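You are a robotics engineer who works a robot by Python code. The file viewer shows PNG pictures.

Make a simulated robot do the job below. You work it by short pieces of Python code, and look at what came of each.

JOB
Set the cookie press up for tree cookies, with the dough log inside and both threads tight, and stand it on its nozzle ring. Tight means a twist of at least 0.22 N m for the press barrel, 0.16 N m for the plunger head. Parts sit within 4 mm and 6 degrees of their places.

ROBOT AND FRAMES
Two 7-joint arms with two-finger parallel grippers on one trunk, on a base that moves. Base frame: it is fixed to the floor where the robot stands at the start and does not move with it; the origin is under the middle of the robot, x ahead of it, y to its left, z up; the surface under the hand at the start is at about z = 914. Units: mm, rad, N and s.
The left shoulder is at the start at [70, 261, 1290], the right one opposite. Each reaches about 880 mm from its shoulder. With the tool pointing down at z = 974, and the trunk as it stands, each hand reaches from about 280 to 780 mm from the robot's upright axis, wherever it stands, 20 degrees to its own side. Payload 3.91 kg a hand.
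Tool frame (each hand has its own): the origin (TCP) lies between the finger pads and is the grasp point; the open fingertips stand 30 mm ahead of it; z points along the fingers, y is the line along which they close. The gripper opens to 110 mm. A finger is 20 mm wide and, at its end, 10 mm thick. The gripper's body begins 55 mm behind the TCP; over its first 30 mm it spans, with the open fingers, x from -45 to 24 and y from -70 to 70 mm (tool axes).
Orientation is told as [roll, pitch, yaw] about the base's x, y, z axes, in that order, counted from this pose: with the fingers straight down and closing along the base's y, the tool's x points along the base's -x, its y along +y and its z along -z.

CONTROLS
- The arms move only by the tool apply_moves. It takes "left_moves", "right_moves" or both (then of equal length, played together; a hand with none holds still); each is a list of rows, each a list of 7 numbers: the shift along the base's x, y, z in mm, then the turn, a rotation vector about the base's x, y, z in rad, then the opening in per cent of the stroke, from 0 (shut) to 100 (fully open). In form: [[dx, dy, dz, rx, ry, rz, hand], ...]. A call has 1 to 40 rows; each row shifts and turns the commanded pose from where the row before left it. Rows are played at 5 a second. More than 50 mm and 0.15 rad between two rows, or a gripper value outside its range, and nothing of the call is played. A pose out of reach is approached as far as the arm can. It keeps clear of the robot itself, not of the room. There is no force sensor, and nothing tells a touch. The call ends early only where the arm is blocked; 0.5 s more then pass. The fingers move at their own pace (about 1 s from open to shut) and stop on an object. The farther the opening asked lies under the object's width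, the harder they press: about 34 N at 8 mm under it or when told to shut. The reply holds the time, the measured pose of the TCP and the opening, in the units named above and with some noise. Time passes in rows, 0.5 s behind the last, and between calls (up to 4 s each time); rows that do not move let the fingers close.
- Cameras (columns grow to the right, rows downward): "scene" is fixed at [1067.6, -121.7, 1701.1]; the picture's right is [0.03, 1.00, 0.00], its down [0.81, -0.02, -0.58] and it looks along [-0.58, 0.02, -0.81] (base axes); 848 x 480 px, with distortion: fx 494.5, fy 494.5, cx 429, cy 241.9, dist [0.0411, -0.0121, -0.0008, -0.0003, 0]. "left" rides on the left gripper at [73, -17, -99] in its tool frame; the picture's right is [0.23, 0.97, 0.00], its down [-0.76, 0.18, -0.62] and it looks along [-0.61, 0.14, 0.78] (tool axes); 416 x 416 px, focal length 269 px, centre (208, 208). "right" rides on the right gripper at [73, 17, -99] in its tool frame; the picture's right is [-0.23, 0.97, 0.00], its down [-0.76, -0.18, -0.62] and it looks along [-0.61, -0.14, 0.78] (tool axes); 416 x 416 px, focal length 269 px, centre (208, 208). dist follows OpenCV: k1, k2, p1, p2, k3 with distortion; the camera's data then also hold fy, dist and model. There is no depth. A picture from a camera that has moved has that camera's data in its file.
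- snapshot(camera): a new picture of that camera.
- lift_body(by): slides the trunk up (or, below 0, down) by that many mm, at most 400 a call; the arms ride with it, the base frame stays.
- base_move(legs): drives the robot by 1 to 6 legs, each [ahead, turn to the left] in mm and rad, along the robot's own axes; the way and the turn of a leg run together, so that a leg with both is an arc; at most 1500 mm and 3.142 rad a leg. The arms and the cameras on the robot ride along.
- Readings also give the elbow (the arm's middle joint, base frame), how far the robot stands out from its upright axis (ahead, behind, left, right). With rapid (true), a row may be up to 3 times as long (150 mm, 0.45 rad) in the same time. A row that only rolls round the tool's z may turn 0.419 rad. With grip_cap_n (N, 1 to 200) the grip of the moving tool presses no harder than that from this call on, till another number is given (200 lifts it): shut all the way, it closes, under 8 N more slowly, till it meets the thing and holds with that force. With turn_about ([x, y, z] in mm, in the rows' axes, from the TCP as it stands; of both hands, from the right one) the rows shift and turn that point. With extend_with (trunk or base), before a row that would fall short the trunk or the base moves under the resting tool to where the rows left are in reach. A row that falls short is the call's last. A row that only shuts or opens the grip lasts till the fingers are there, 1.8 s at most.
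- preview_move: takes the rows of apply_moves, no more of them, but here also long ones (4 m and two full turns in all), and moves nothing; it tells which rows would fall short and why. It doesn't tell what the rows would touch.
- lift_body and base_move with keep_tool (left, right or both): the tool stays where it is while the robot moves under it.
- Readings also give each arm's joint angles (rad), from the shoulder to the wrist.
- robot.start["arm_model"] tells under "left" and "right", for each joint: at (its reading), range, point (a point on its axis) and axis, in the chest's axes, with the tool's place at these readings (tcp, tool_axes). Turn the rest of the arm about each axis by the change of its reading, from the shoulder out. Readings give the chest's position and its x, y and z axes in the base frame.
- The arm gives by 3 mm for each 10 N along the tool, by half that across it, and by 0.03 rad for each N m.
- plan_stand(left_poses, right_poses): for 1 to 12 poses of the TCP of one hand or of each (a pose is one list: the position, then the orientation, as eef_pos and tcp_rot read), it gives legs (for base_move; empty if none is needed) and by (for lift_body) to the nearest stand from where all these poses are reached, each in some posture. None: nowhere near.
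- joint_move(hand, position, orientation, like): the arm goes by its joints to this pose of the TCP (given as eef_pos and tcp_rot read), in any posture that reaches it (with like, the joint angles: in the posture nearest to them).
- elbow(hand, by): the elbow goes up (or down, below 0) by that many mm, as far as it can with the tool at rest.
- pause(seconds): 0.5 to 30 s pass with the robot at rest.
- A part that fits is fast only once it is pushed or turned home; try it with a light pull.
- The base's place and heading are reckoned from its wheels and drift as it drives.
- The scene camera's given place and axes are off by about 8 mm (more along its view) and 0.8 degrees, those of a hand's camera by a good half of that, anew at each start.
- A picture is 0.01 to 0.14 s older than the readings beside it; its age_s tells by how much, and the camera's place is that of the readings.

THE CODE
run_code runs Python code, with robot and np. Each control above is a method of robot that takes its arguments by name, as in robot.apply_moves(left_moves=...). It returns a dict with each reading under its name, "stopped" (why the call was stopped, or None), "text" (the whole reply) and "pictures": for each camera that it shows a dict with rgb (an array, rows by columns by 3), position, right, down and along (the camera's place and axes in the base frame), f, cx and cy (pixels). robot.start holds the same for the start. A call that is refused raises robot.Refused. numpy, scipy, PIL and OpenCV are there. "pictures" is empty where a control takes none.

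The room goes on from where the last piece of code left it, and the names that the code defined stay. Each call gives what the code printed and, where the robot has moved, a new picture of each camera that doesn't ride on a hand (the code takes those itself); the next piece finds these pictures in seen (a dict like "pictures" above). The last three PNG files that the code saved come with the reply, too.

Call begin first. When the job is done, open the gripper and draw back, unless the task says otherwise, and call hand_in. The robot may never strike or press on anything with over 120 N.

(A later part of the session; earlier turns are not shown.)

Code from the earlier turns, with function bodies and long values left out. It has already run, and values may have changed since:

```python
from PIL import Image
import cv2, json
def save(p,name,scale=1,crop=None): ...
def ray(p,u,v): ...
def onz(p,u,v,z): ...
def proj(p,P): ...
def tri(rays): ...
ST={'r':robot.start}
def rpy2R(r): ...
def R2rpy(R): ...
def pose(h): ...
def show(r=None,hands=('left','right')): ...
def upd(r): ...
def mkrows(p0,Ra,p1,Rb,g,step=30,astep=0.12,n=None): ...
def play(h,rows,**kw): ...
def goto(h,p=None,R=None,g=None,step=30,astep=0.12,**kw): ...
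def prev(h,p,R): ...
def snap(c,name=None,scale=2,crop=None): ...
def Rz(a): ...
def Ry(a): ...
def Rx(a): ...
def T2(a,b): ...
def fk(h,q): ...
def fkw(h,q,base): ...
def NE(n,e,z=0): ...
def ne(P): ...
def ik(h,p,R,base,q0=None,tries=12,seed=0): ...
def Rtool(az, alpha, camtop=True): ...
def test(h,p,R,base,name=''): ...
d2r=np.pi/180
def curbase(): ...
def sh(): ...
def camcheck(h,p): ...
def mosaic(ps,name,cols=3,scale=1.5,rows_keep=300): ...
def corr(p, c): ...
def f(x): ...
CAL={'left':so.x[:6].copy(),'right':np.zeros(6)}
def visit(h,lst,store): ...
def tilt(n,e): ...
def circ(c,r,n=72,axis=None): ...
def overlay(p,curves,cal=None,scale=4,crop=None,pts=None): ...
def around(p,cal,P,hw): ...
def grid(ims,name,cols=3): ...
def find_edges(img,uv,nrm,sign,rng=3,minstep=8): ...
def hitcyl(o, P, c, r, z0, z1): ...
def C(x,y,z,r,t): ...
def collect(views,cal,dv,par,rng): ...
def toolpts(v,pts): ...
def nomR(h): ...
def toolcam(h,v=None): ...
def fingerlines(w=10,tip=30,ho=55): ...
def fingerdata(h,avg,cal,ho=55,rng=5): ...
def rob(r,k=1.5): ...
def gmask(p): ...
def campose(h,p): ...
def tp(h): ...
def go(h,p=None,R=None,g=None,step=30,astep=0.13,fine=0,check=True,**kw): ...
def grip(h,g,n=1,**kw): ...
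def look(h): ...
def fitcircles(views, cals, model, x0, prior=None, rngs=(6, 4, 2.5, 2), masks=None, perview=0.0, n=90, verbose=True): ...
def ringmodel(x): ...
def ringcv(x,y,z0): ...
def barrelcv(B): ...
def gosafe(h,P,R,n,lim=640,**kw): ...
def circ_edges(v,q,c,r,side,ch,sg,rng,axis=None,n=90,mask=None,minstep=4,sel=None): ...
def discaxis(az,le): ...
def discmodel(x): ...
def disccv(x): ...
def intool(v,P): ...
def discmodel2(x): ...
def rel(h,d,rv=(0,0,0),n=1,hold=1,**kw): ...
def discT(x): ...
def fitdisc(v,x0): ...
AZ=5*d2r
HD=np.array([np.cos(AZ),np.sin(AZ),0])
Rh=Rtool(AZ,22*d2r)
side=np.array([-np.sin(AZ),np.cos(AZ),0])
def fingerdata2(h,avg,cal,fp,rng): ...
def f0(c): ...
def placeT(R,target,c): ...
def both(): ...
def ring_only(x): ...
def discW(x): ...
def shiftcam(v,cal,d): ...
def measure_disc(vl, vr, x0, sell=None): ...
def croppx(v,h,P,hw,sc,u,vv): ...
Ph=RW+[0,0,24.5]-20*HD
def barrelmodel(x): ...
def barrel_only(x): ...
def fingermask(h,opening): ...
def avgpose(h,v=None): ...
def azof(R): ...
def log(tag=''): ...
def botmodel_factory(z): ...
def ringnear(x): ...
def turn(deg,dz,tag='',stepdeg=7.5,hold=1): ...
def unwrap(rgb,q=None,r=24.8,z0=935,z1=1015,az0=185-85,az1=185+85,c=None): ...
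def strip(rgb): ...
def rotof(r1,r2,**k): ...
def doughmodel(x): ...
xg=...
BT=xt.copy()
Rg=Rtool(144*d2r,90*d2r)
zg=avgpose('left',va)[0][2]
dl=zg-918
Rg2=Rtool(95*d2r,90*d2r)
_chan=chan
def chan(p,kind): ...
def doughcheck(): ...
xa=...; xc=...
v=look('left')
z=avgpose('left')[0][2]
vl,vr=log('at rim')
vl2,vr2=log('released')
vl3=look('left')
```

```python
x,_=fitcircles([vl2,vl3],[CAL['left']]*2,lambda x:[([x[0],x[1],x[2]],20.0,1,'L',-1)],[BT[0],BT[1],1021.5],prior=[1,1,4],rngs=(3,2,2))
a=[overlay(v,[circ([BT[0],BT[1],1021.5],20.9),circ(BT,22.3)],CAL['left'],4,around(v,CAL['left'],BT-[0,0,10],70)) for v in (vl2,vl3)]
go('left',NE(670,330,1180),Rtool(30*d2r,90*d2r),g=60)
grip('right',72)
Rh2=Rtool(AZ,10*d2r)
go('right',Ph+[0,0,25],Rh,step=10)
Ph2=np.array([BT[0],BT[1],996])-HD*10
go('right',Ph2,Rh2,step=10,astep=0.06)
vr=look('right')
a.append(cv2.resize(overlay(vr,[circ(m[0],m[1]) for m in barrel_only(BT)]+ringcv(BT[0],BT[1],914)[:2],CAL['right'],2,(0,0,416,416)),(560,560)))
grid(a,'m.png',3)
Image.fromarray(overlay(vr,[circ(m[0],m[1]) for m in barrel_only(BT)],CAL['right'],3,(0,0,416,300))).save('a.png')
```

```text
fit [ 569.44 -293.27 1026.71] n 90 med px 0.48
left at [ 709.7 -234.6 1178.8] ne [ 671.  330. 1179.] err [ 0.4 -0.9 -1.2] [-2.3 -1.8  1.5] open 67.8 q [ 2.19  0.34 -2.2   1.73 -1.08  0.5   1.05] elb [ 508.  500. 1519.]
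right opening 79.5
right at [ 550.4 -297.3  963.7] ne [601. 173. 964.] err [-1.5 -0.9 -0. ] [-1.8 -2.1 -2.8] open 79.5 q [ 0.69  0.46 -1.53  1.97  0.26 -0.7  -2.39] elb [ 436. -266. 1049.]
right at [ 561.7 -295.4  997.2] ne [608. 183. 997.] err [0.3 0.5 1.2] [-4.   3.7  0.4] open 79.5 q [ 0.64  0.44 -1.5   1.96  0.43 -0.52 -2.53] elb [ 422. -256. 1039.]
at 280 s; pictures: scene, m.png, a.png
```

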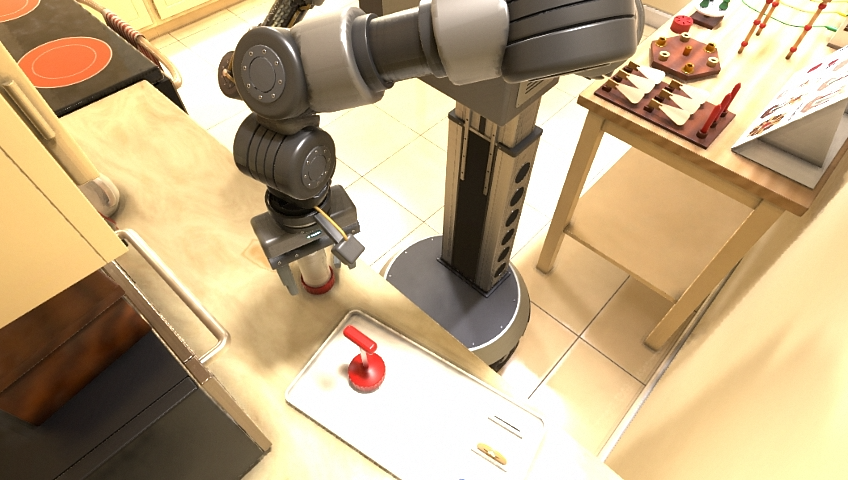

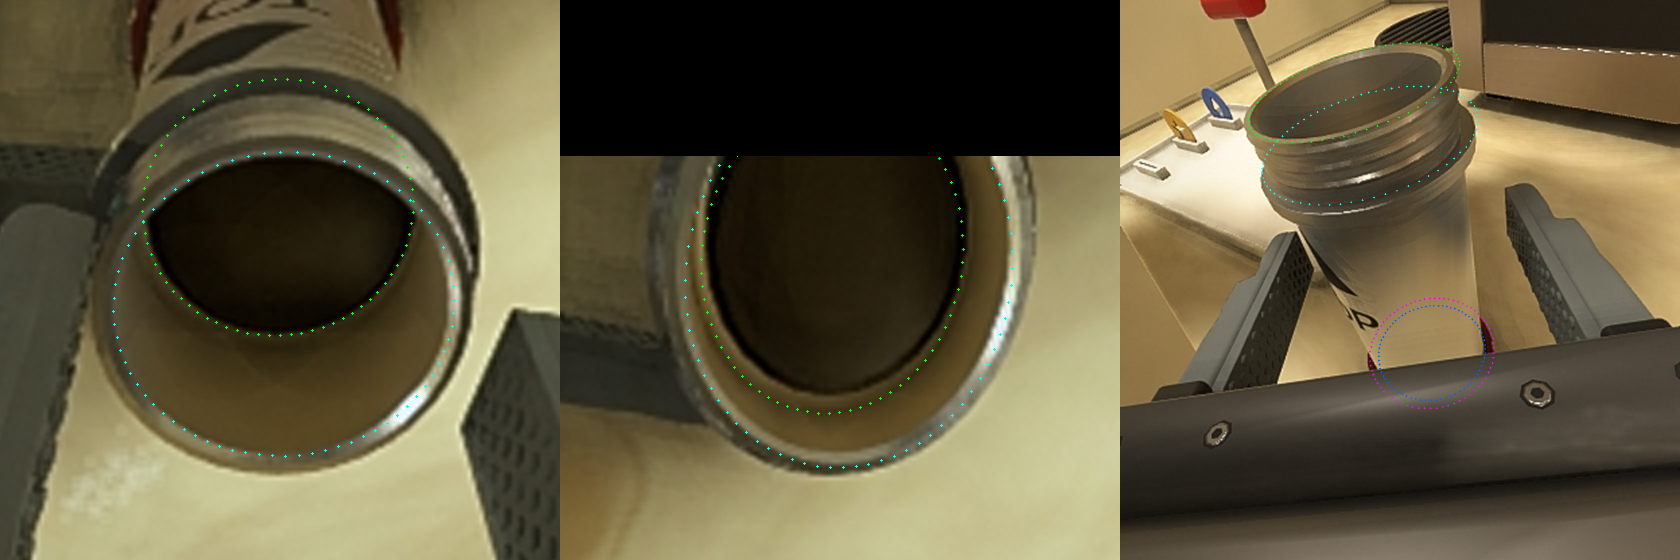

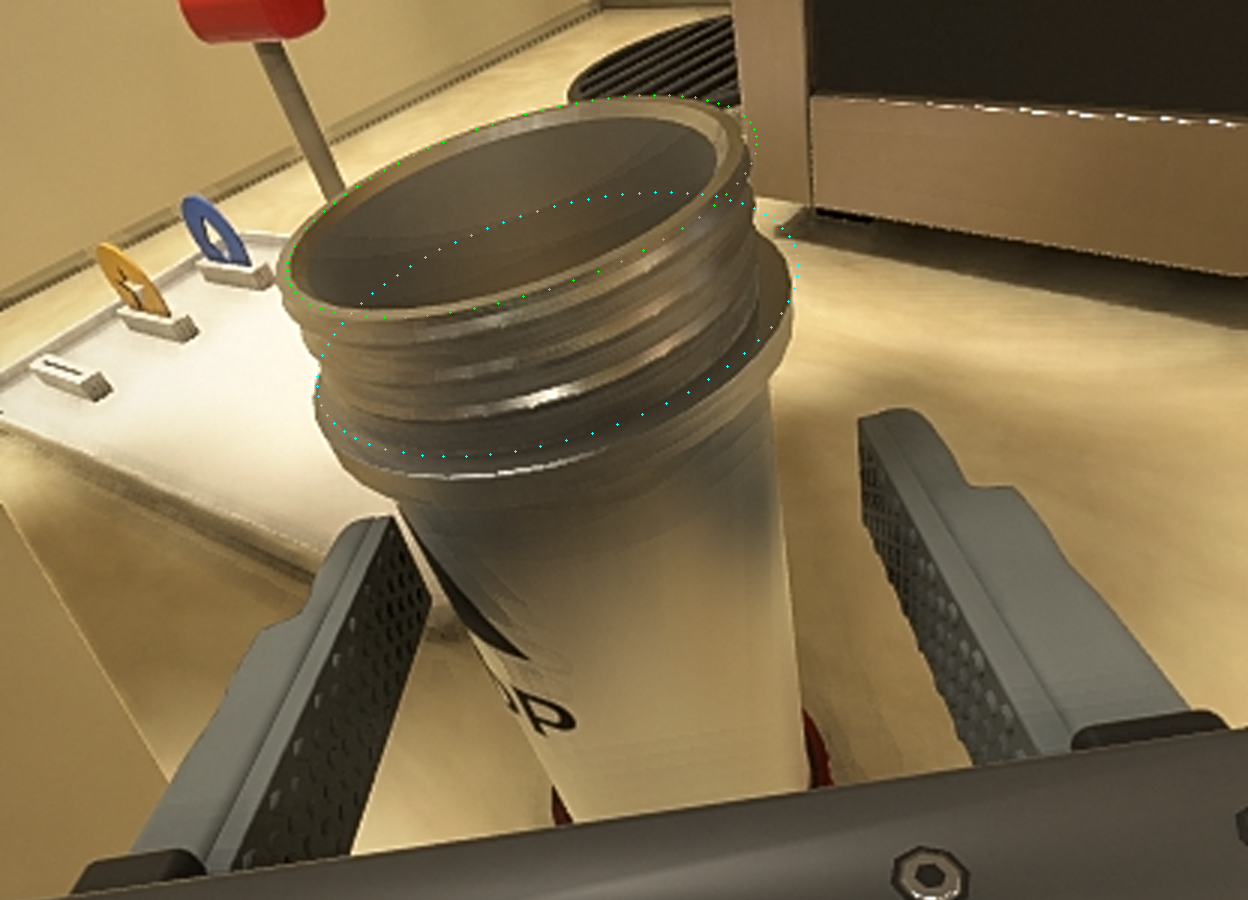

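```python
def topR(x): return [([x[0],x[1],x[2]],24.6,1,'L',0),([x[0],x[1],x[2]-0.8],22.6,-1,'L',0)]
x,_=fitcircles([vr],[CAL['right']],topR,BT,prior=[1,2,1],rngs=(4,3,2))
t=intool(vr,[x[0],x[1],996]);print('axis in right tool',t)
if abs(t[1])>0.4: rel('right',Rh2[:,1]*t[1],hold=2)
grip('right',0,grip_cap_n=200);grip('right',0,n=2)
vr=look('right');Ph,Rh=vr['tcp'][0].copy(),vr['tcp'][1].copy()
PL=np.array([757.0,-190.4,0])
VP=[]
for az,z in((144,1125),(54,1125),(-36,1125),(-126,1125)):
    go('left',PL+[0,0,z],Rtool(az*d2r,90*d2r),g=45);VP.append(look('left'))
hd=np.array([np.cos(54*d2r),np.sin(54*d2r),0])
def handlecv(c,az,L=33,w=9,h=9):
    u=np.array([np.cos(az*d2r),np.sin(az*d2r),0]);s_=np.array([-u[1],u[0],0]);out=[]
    for k in(1,-1): out+= [np.linspace(c-u*L+s_*w*k,c+u*L+s_*w*k,30),np.linspace(c+u*L*k-s_*w,c+u*L*k+s_*w,10)]
    return np.concatenate(out)
grid([overlay(v,[handlecv(PL+[0,0,1055],54),circ(PL+[0,0,945.8],29.4)],CAL['left'],4,around(v,CAL['left'],PL+[0,0,1020],100)) for v in VP],'m.png',2)
```

```text
fit [ 570.9  -293.78 1054.15] n 85 med px 0.46
axis in right tool [ 0.467 -0.803  9.397]
right opening 49.4
right opening 49.4
left at [ 755.9 -190.5 1128.2] ne [ 673.  393. 1128.] err [-1.1 -0.1  3.2] [-5.4 -1.6  1.8] open 49.7 q [ 1.99  0.53 -2.05  1.72 -1.26  0.32  2.86] elb [ 508.  566. 1447.]
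left at [ 757.8 -189.  1124.2] ne [ 673.  396. 1124.] err [ 0.8  1.4 -0.8] [-0.9  2.1 -6.9] open 49.7 q [ 2.05  0.5  -2.17  1.73 -1.15  0.36  1.31] elb [ 508.  556. 1468.]
left at [ 756.3 -190.7 1125.5] ne [ 673.  394. 1126.] err [-0.7 -0.3  0.5] [ 1.4 -4.7  3. ] open 49.7 q [ 2.07  0.48 -2.2   1.74 -1.12  0.37 -0.23] elb [ 508.  550. 1471.]
left at [ 757.3 -191.4 1126. ] ne [ 675.  394. 1126.] err [ 0.3 -1.   1. ] [2.3 0.2 2. ] open 49.7 q [ 2.07  0.48 -2.2   1.73 -1.12  0.37 -1.82] elb [ 510.  550. 1469.]
at 295 s; pictures: scene, m.png
```

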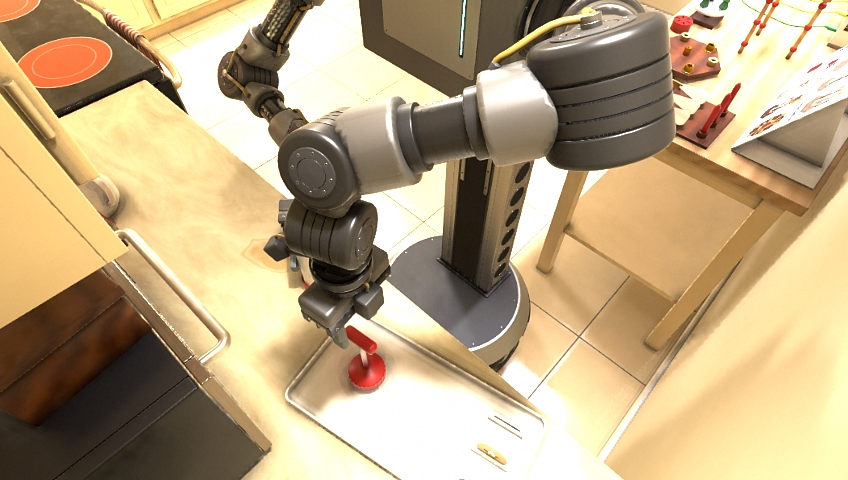

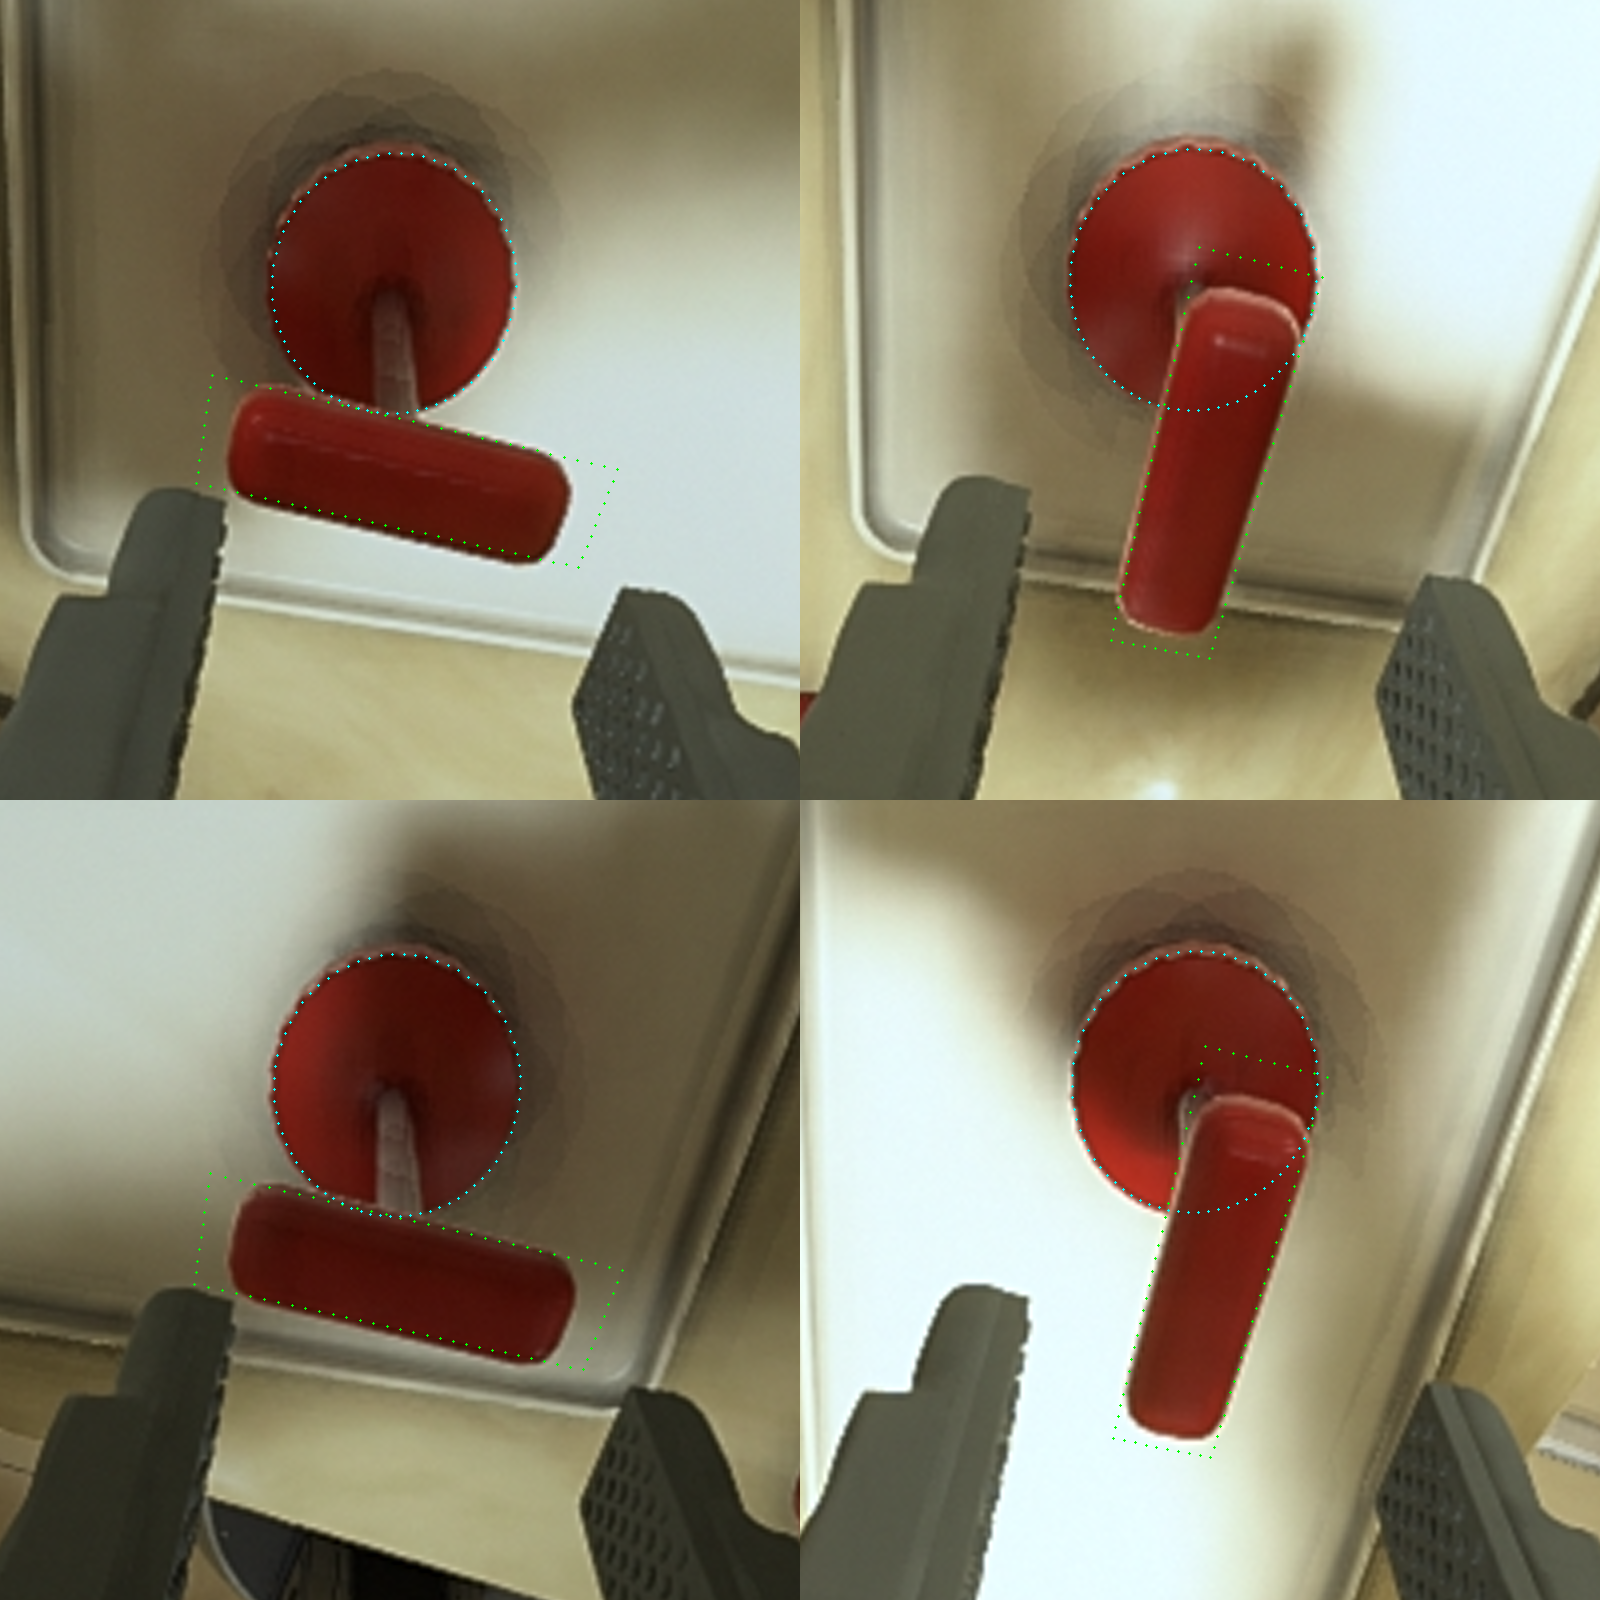

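```python
def capmodel(x): return [([x[0],x[1],x[2]],29.3,1,'RG',1),([x[0],x[1],x[2]-20.5],29.3,-1,'RG',1)]
xp,dd=fitcircles(VP,[CAL['left']]*4,lambda x:capmodel(x)[1:],[757,-190.4,946],prior=[2,2,1],rngs=(3,2,2),perview=0.6)
Rp=Rtool(54*d2r,90*d2r)
go('left',[xp[0],xp[1],1110],Rp,g=40)
go('left',[xp[0],xp[1],1066],Rp,step=10)
def cap_in_tool(z,op):
    v=look('left');Pt,Rt=v['tcp']
    x,_=fitcircles([v],[CAL['left']],lambda x:capmodel(x)[1:],[Pt[0],Pt[1],z],prior=[3,3,.1],rngs=(4,3,2),masks=[fingermask('left',op)],verbose=False)
    t=intool(v,x);print('cap top in tool',t,'world',x);return v,x,t
v,x,t=cap_in_tool(xp[2],44)
if np.abs(t[:2]).max()>0.4: rel('left',v['tcp'][1]@np.r_[t[:2]*0.8,0],hold=2);v,x,t=cap_in_tool(xp[2],44)
Image.fromarray(overlay(v,[circ(m[0],m[1]) for m in capmodel(x)],CAL['left'],4,(70,20,370,290))).save('m.png')
```

```text
fit [ 756.61 -189.81  948.05] n 96 med px 0.55
left at [ 757.1 -188.7 1110.2] ne [ 673.  396. 1110.] err [0.5 1.1 0.2] [-1.9 -3.3  5.9] open 43.8 q [ 1.96  0.53 -2.05  1.72 -1.25  0.29  1.29] elb [ 514.  562. 1437.]
left at [ 757.7 -189.9 1066.5] ne [ 674.  395. 1066.] err [ 1.1 -0.1  0.5] [ 0.  -1.3 -7.7] open 43.8 q [ 1.88  0.52 -2.09  1.71 -1.18  0.22  1.29] elb [ 524.  559. 1412.]
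cap top in tool [ -1.274  -0.466 118.411] world [ 756.764 -190.668  948.048]
cap top in tool [ -0.215   0.586 118.078] world [ 755.092 -190.497  948.048]
at 302 s; pictures: scene, m.png
```

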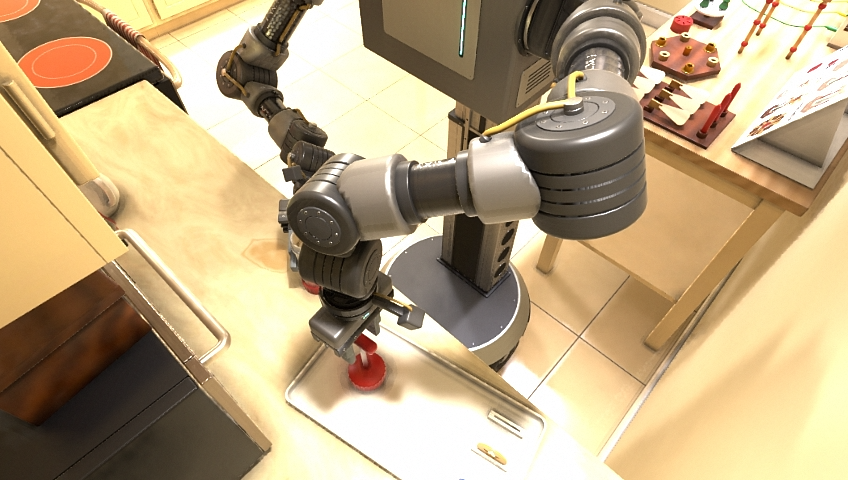

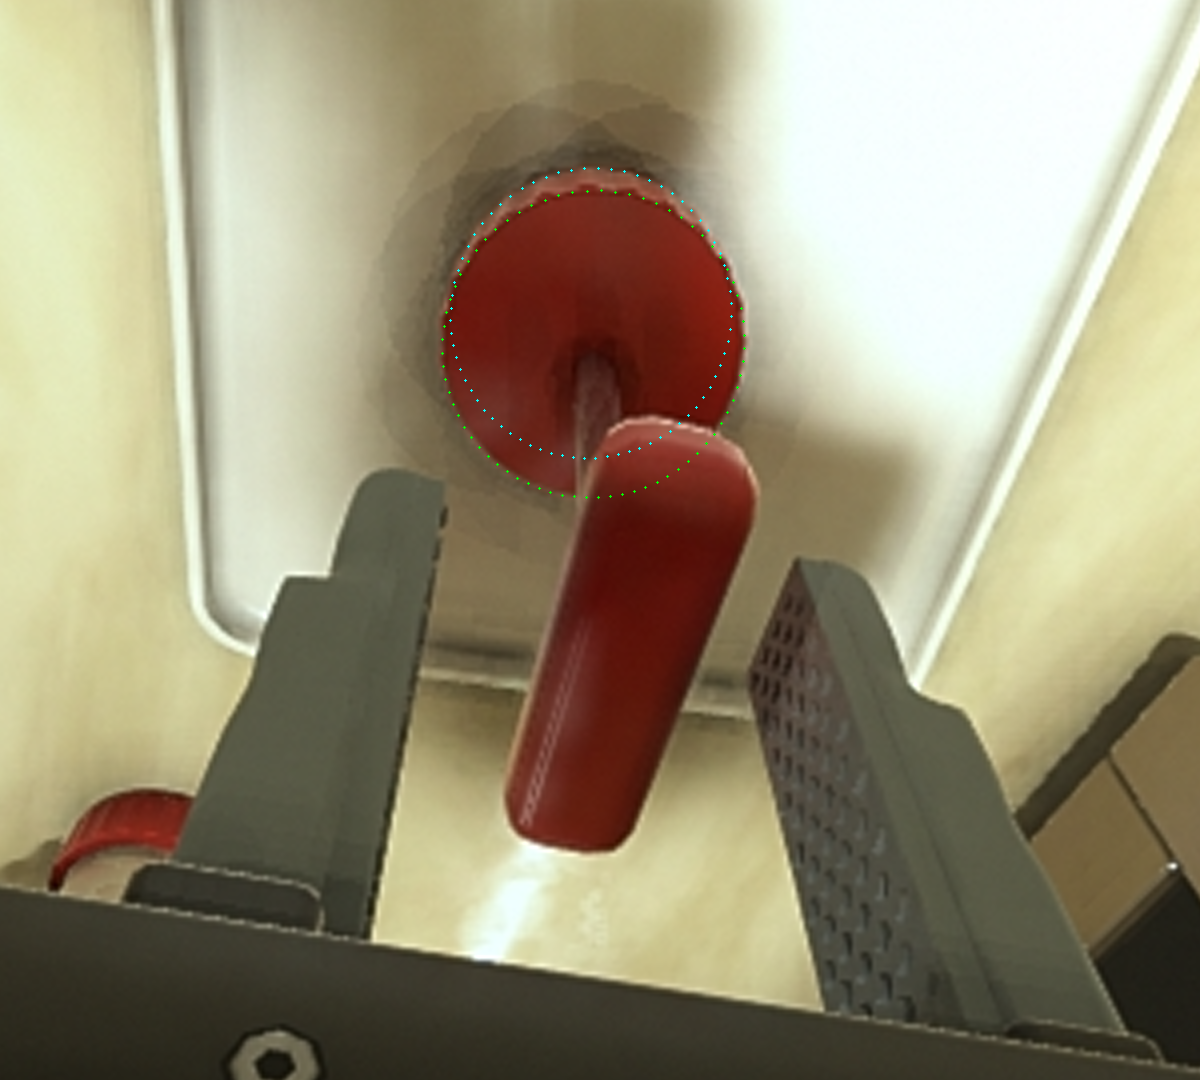

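```python
grip('left',0,grip_cap_n=24);grip('left',0,n=2)
v,x,t=cap_in_tool(xp[2],18);zg=avgpose('left',v)[0][2];print(zg)
rel('left',[0,0,20],n=4,hold=2)
vb,x,t=cap_in_tool(xp[2]+20,18)
pl=zg-918
go('left',[xp[0],xp[1],1053.7+pl+25],Rp,step=20)
vc,x,t=cap_in_tool(tp('left')[0][2]-(zg-xp[2]),18)
grid([overlay(v_,[],None,2.2,(70,20,370,290)) for v_ in (v,vb,vc)],'m.png',3)
```

```text
left opening 17.6
left opening 17.6
cap top in tool [  0.158   0.632 117.906] world [ 757.387 -190.312  948.048]
1066.9272229636267
cap top in tool [  0.068   0.892 118.845] world [ 755.982 -190.601  968.049]
left at [ 757.3 -191.5 1225.9] ne [ 675.  394. 1226.] err [ 0.7 -1.7 -1.7] [0.2 1.6 2.7] open 17.6 q [ 2.24  0.46 -2.15  1.67 -1.27  0.56  1.24] elb [ 478.  544. 1524.]
cap top in tool [ -2.891   1.697 118.874] world [ 756.758 -194.813 1107.057]
at 308 s; pictures: scene, m.png
```

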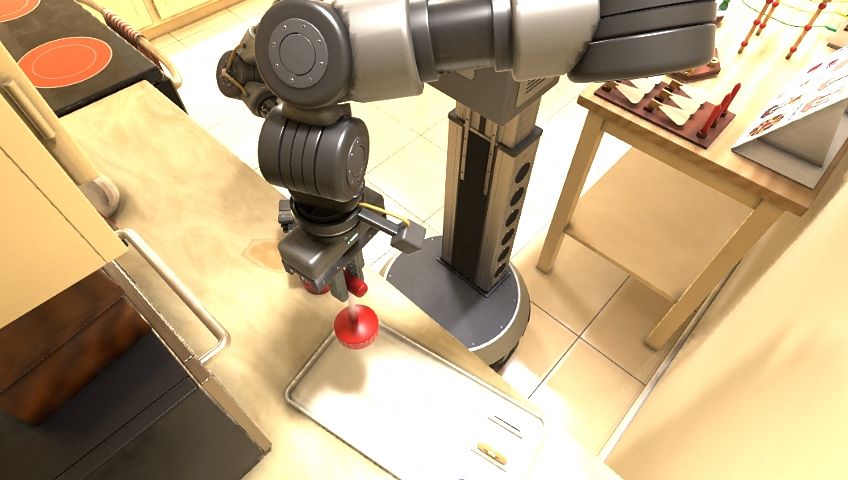

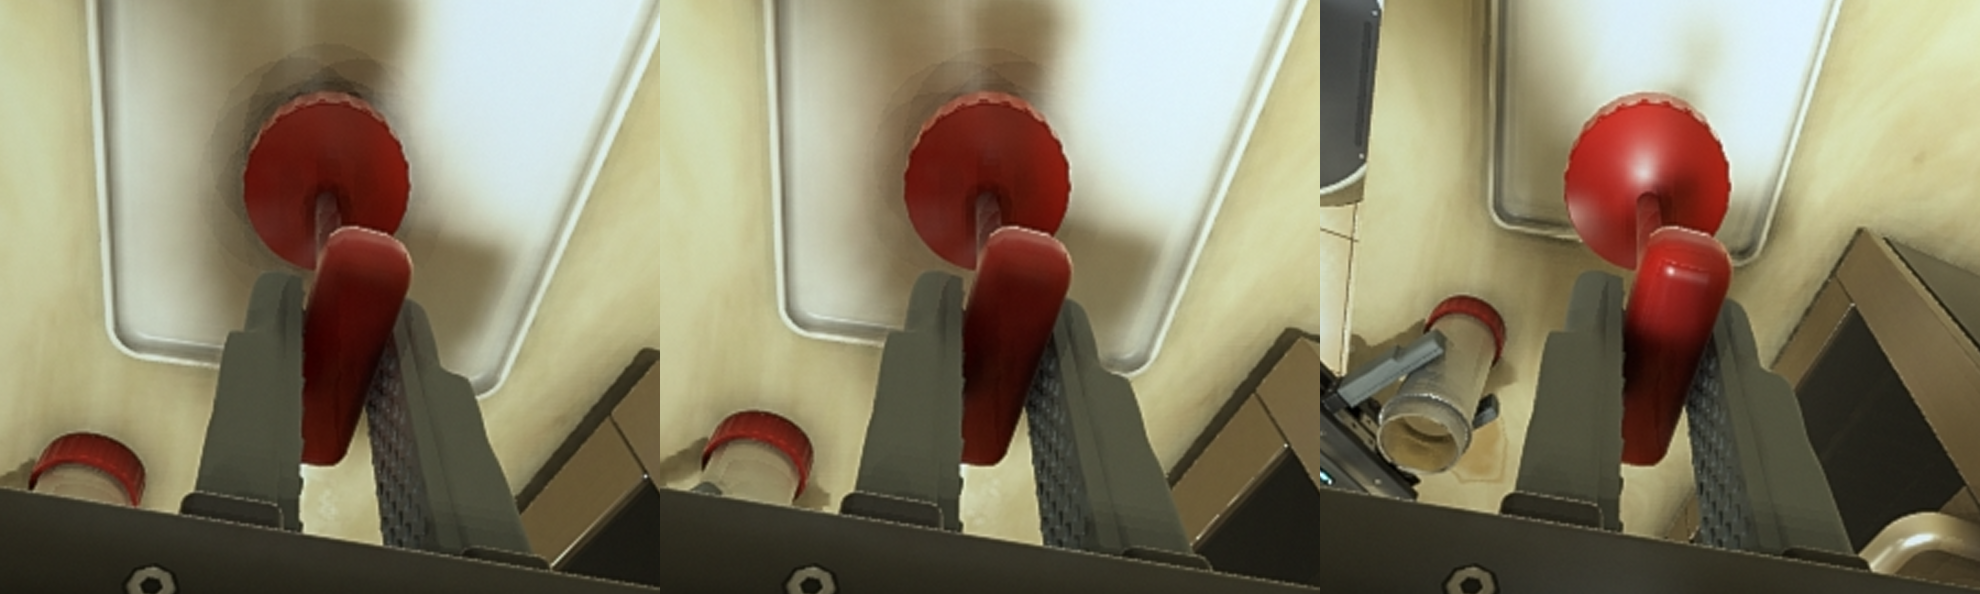

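```python
Rp2=Rtool(100*d2r,90*d2r)
go('left',[BT[0],BT[1],1053.7+pl+25],Rp2,step=20)
go('left',[BT[0],BT[1],1053.7+pl+5],Rp2,step=8)
vl,vr=both();Pt,Rt=vl['tcp']
pis=Pt+Rt@[0.1,0.6,pl];print(pis-BT)
def cvs(pis): return [circ(pis,21),circ(pis+[0,0,8.5],29.3),circ(BT,24.6),circ(BT-[0,0,14],28.2)]
grid([overlay(vl,cvs(pis),CAL['left'],4,(90,0,310,220)),overlay(vr,cvs(pis),CAL['right'],4,(60,0,280,220))],'m.png',2)
```

```text
left at [ 571.4 -293.1 1229.7] ne [ 613.  191. 1230.] err [0.1 1.9 2.1] [ 4.   0.2 -3. ] open 17.6 q [ 2.19  0.12 -1.88  1.74 -1.25  0.57  2.54] elb [ 512.  412. 1530.]
left at [ 570.9 -295.3 1205.1] ne [ 614.  189. 1205.] err [-0.5 -0.3 -2.5] [-5.8 -1.2  4.6] open 17.6 q [ 2.14  0.12 -1.88  1.76 -1.23  0.51  2.57] elb [ 524.  414. 1516.]
[ 0.287 -0.949  2.535]
at 312 s; pictures: scene, m.png
```

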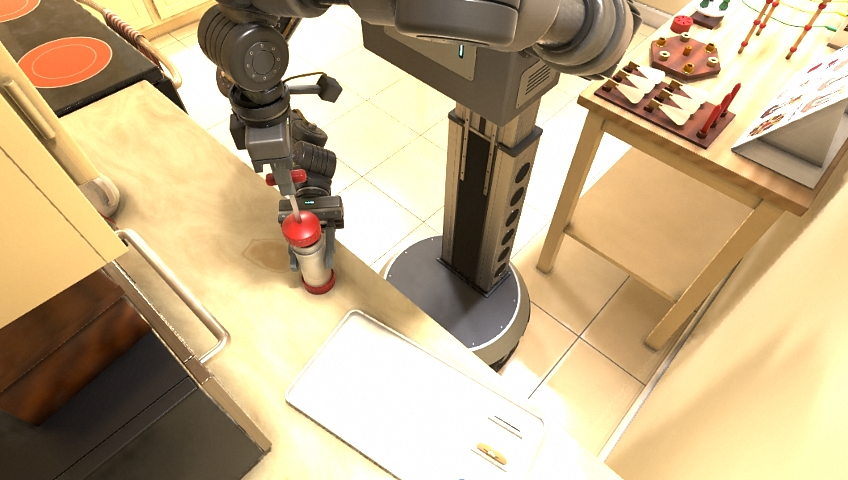

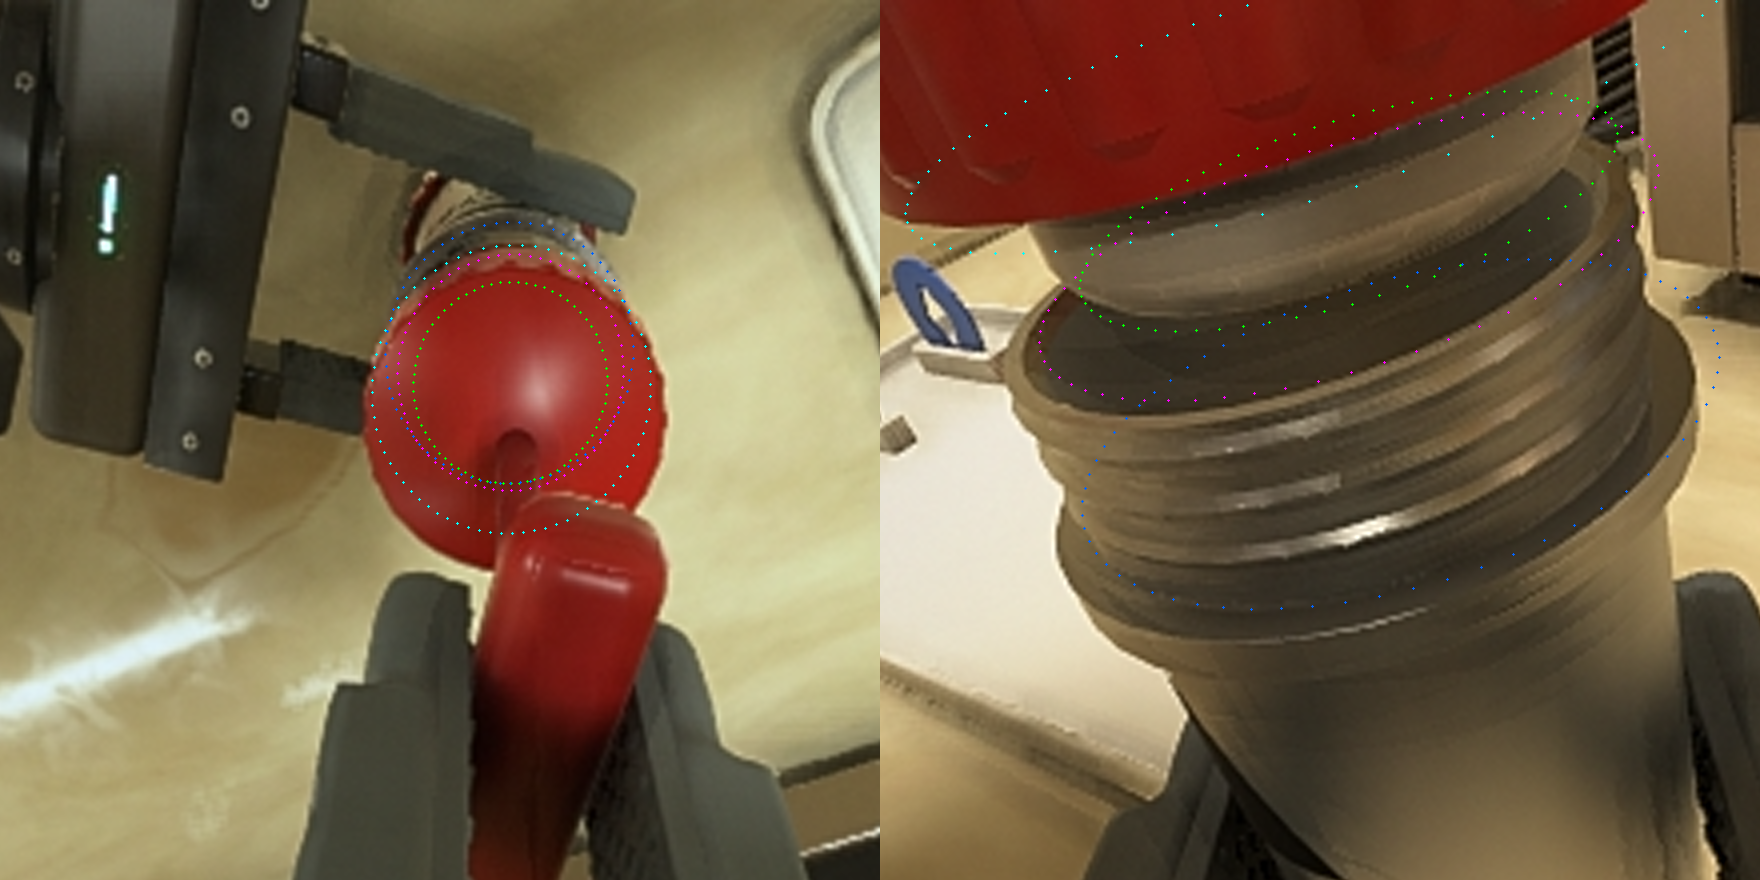

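```python
rel('left',[-0.2,0.9,-2],hold=1);log('-2')
ims=[]
for i in range(8):
    rel('left',[0,0,-2],hold=1);vl,vr=log('%.1f'%(-2-2*(i+1)));ims.append(overlay(vr,[],None,2,(50,0,290,200)))
    if i>=2 and avgpose('left',vl)[0][2]>1205.3-2-2*(i+1)+2.8: break
grid(ims,'m.png',4)
```

```text
-2 L [  -0.2   -0.1 1204. ] az 100.29/100.36 tilt [ 1. -5.] op 17.6 q7 2.573 | R [ 0.5  0.1 -1. ] [2. 0. 0.] 49.4
-4.0 L [  -0.7   -0.6 1202.5] az 100.32/100.36 tilt [-1. -3.] op 17.6 q7 2.574 | R [ 0.9 -0.1 -1. ] [3. 0. 1.] 49.4
-6.0 L [  -0.     0.3 1200.9] az 100.24/100.36 tilt [ 0. -3.] op 17.6 q7 2.576 | R [ 0.9 -0.1 -1. ] [3. 1. 1.] 49.4
-8.0 L [  -0.8   -0.6 1200.5] az 100.21/100.36 tilt [-2. -2.] op 17.6 q7 2.576 | R [ 1.  -0.3 -1. ] [6. 1. 0.] 49.4
at 314 s; pictures: scene, m.png
```

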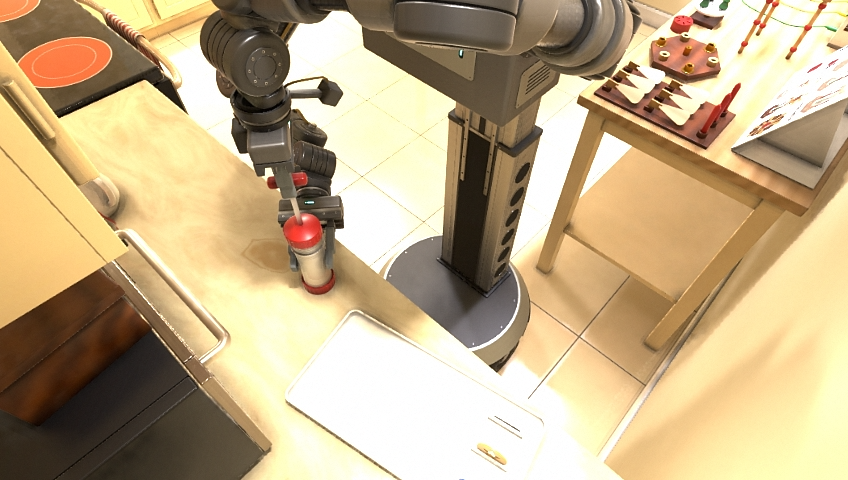

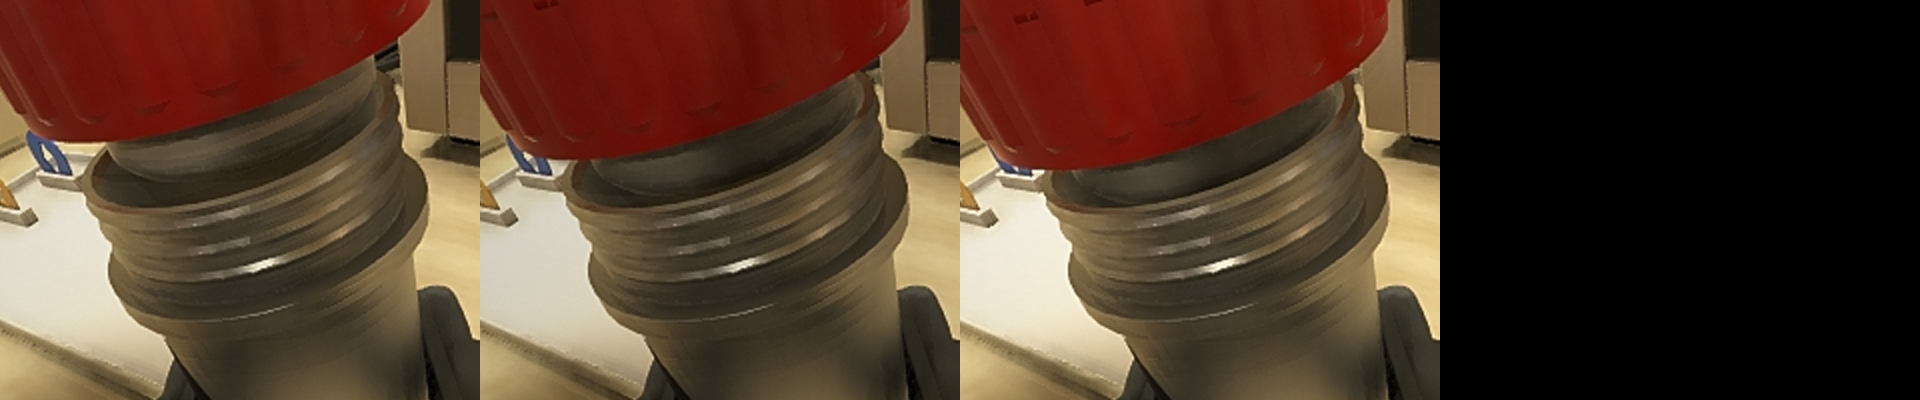

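```python
vr_c=vr
rel('left',[0,0,3.5],hold=2);vl,vr=log('eased')
def sidefit(v):
    q=corr(v,CAL['right']);mk=None
    xc,_=fitcircles([v],[CAL['right']],lambda x:[([x[0],x[1],x[2]],28.2,-1,'L',0),([x[0],x[1],x[2]+14],24.6,1,'L',0,None,lambda P,nr:np.abs(nr@side)>0.9)],[BT[0],BT[1]+1.5,1037],prior=[2,2,2],rngs=(6,4,2))
    xk,_=fitcircles([v],[CAL['right']],lambda x:[([x[0],x[1],x[2]],28.7,-1,'RG',1)],[BT[0],BT[1]+1,1062],prior=[2,2,2],rngs=(10,6,3,2),n=180)
    return xc,xk
xc,xk=sidefit(vr)
grid([overlay(vr_c,[],None,4,(50,0,290,200)),overlay(vr,[circ(xc,28.2),circ(xc+[0,0,14],24.6),circ(xk,28.7)],CAL['right'],4,(50,0,290,200))],'m.png',2)
```

```text
eased L [  -0.9   -1.2 1202.3] az 100.28/100.36 tilt [ 1. -6.] op 17.3 q7 2.576 | R [ 0.9 -0.1 -1. ] [ 3. -0.  1.] 49.4
fit [ 568.79 -293.37 1039.86] n 49 med px 0.43
fit [ 570.45 -294.59 1063.16] n 68 med px 0.21
at 315 s; pictures: scene, m.png
```

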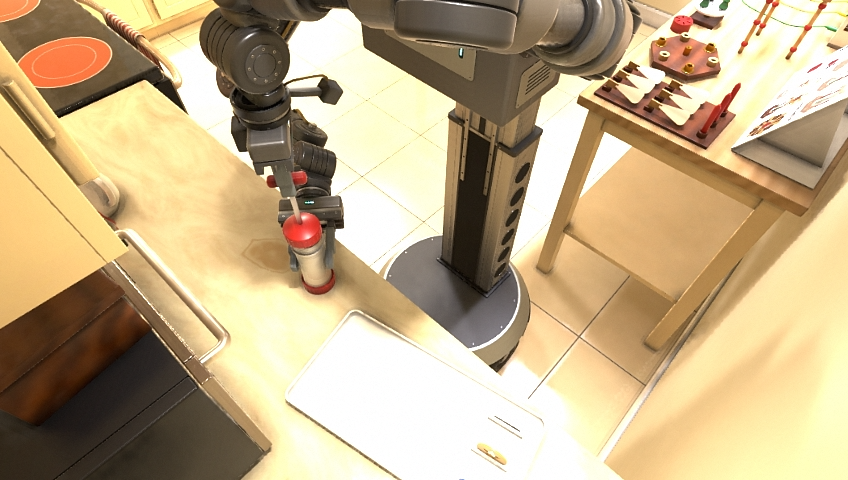

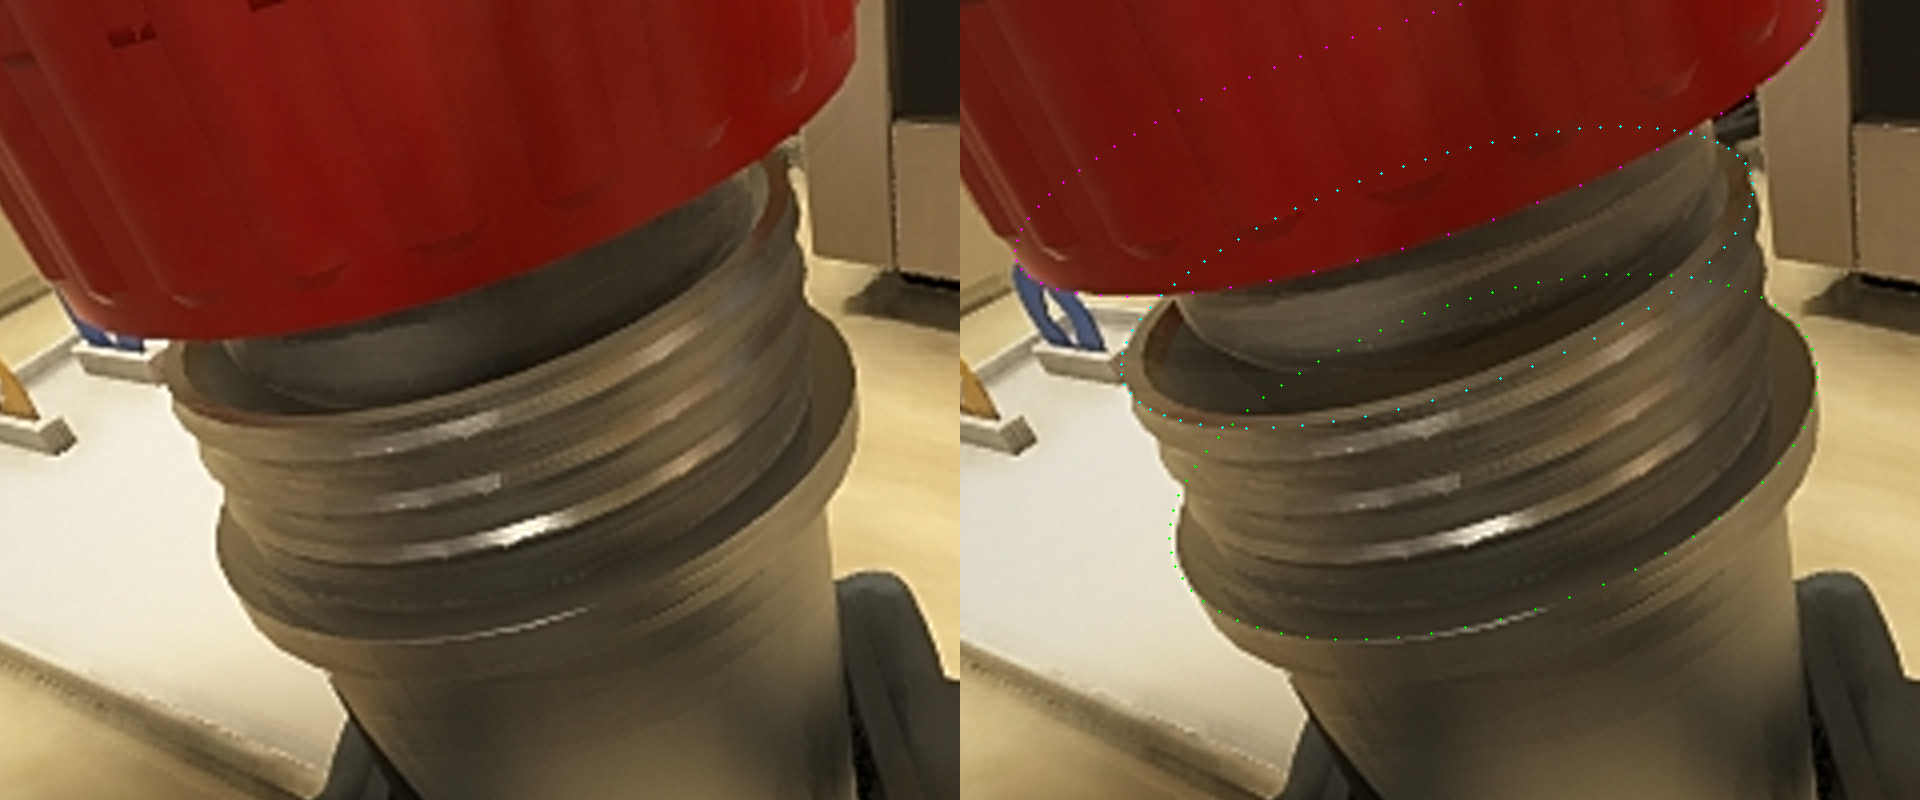

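```python
rel('left',[-0.7,0.7,0.5],[0.005,0,0],hold=2);vl,vr=log('shifted');xc,xk=sidefit(vr);print(xk-xc)
def capz(v,z0):
    xk,_=fitcircles([v],[CAL['right']],lambda x:[([x[0],x[1],x[2]],28.7,-1,'RG',1)],[570,-293.6,z0],prior=[1,1,3],rngs=(10,6,3,2),n=180,verbose=False);return xk
ims=[overlay(vr,[],None,2,(50,0,290,200))];zk=xk[2];zc=zk
for i in range(9):
    rel('left',[0,0,-2],hold=1);zc-=2;vl,vr=log('%.1f'%(-2*(i+1)));k=capz(vr,zk-1.3);zk=k[2];print('    cap',k,'behind',round(zk-zc,1));ims.append(overlay(vr,[],None,2,(50,0,290,200)))
    if zk-zc>2.2: break
grid(ims[-8:],'m.png',4)
```

```text
shifted L [  -1.5   -0.3 1202.3] az 100.29/100.13 tilt [2. 5.] op 17.3 q7 2.573 | R [ 0.9 -0.2 -1. ] [4. 0. 1.] 49.4
fit [ 568.85 -293.53 1039.89] n 48 med px 0.32
fit [ 569.73 -293.24 1063.56] n 68 med px 0.13
[ 0.88   0.289 23.667]
-2.0 L [  -2.1    0.4 1200.4] az 100.28/100.24 tilt [-1.  4.] op 17.3 q7 2.574 | R [ 0.9 -0.1 -1. ] [3. 0. 1.] 49.4
    cap [ 570.195 -293.1   1061.391] behind -0.2
-4.0 L [  -1.4    0.1 1198.3] az 100.32/100.24 tilt [1. 5.] op 17.3 q7 2.576 | R [ 0.9 -0.1 -1. ] [3. 1. 1.] 49.4
    cap [ 569.864 -293.107 1059.375] behind -0.2
-6.0 L [  -1.3   -0.1 1197.2] az 100.21/100.24 tilt [-2.  5.] op 17.3 q7 2.576 | R [ 0.9 -0.1 -1. ] [3. 1. 1.] 49.4
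    cap [ 569.908 -293.431 1057.942] behind 0.4
-8.0 L [  -1.4   -0.2 1194.5] az 100.28/100.24 tilt [-0.  4.] op 17.3 q7 2.578 | R [ 0.9 -0.2 -1. ] [3. 0. 1.] 49.4
    cap [ 570.108 -293.383 1055.536] behind -0.0
-10.0 L [  -1.     0.4 1192.5] az 100.33/100.24 tilt [-1.  5.] op 17.3 q7 2.58 | R [ 0.9 -0.2 -1. ] [3. 0. 1.] 49.4
    cap [ 569.821 -293.425 1053.585] behind 0.0
-12.0 L [  -1.7   -0.1 1191.5] az 100.23/100.24 tilt [-1.  6.] op 17.3 q7 2.581 | R [ 0.9 -0.1 -1. ] [3. 1. 1.] 49.4
    cap [ 569.894 -293.239 1051.944] behind 0.4
-14.0 L [  -0.6    1.3 1188.3] az 100.28/100.24 tilt [-0.  3.] op 17.3 q7 2.583 | R [ 1.  -0.1 -1. ] [2. 1. 1.] 49.4
    cap [ 570.003 -293.06  1049.247] behind -0.3
-16.0 L [  -1.6   -0.9 1186.4] az 100.19/100.24 tilt [-2.  5.] op 17.8 q7 2.583 | R [ 1.  -0.1 -1. ] [3. 1. 1.] 49.4
    cap [ 569.927 -293.382 1047.891] behind 0.3
-18.0 L [  -1.6    0.5 1184.8] az 100.26/100.30 tilt [-2.  4.] op 17.2 q7 2.587 | R [ 1.  -0.2 -1.1] [4. 1. 1.] 49.4
    cap [ 568.678 -293.756 1046.182] behind 0.6
at 321 s; pictures: scene, m.png
```

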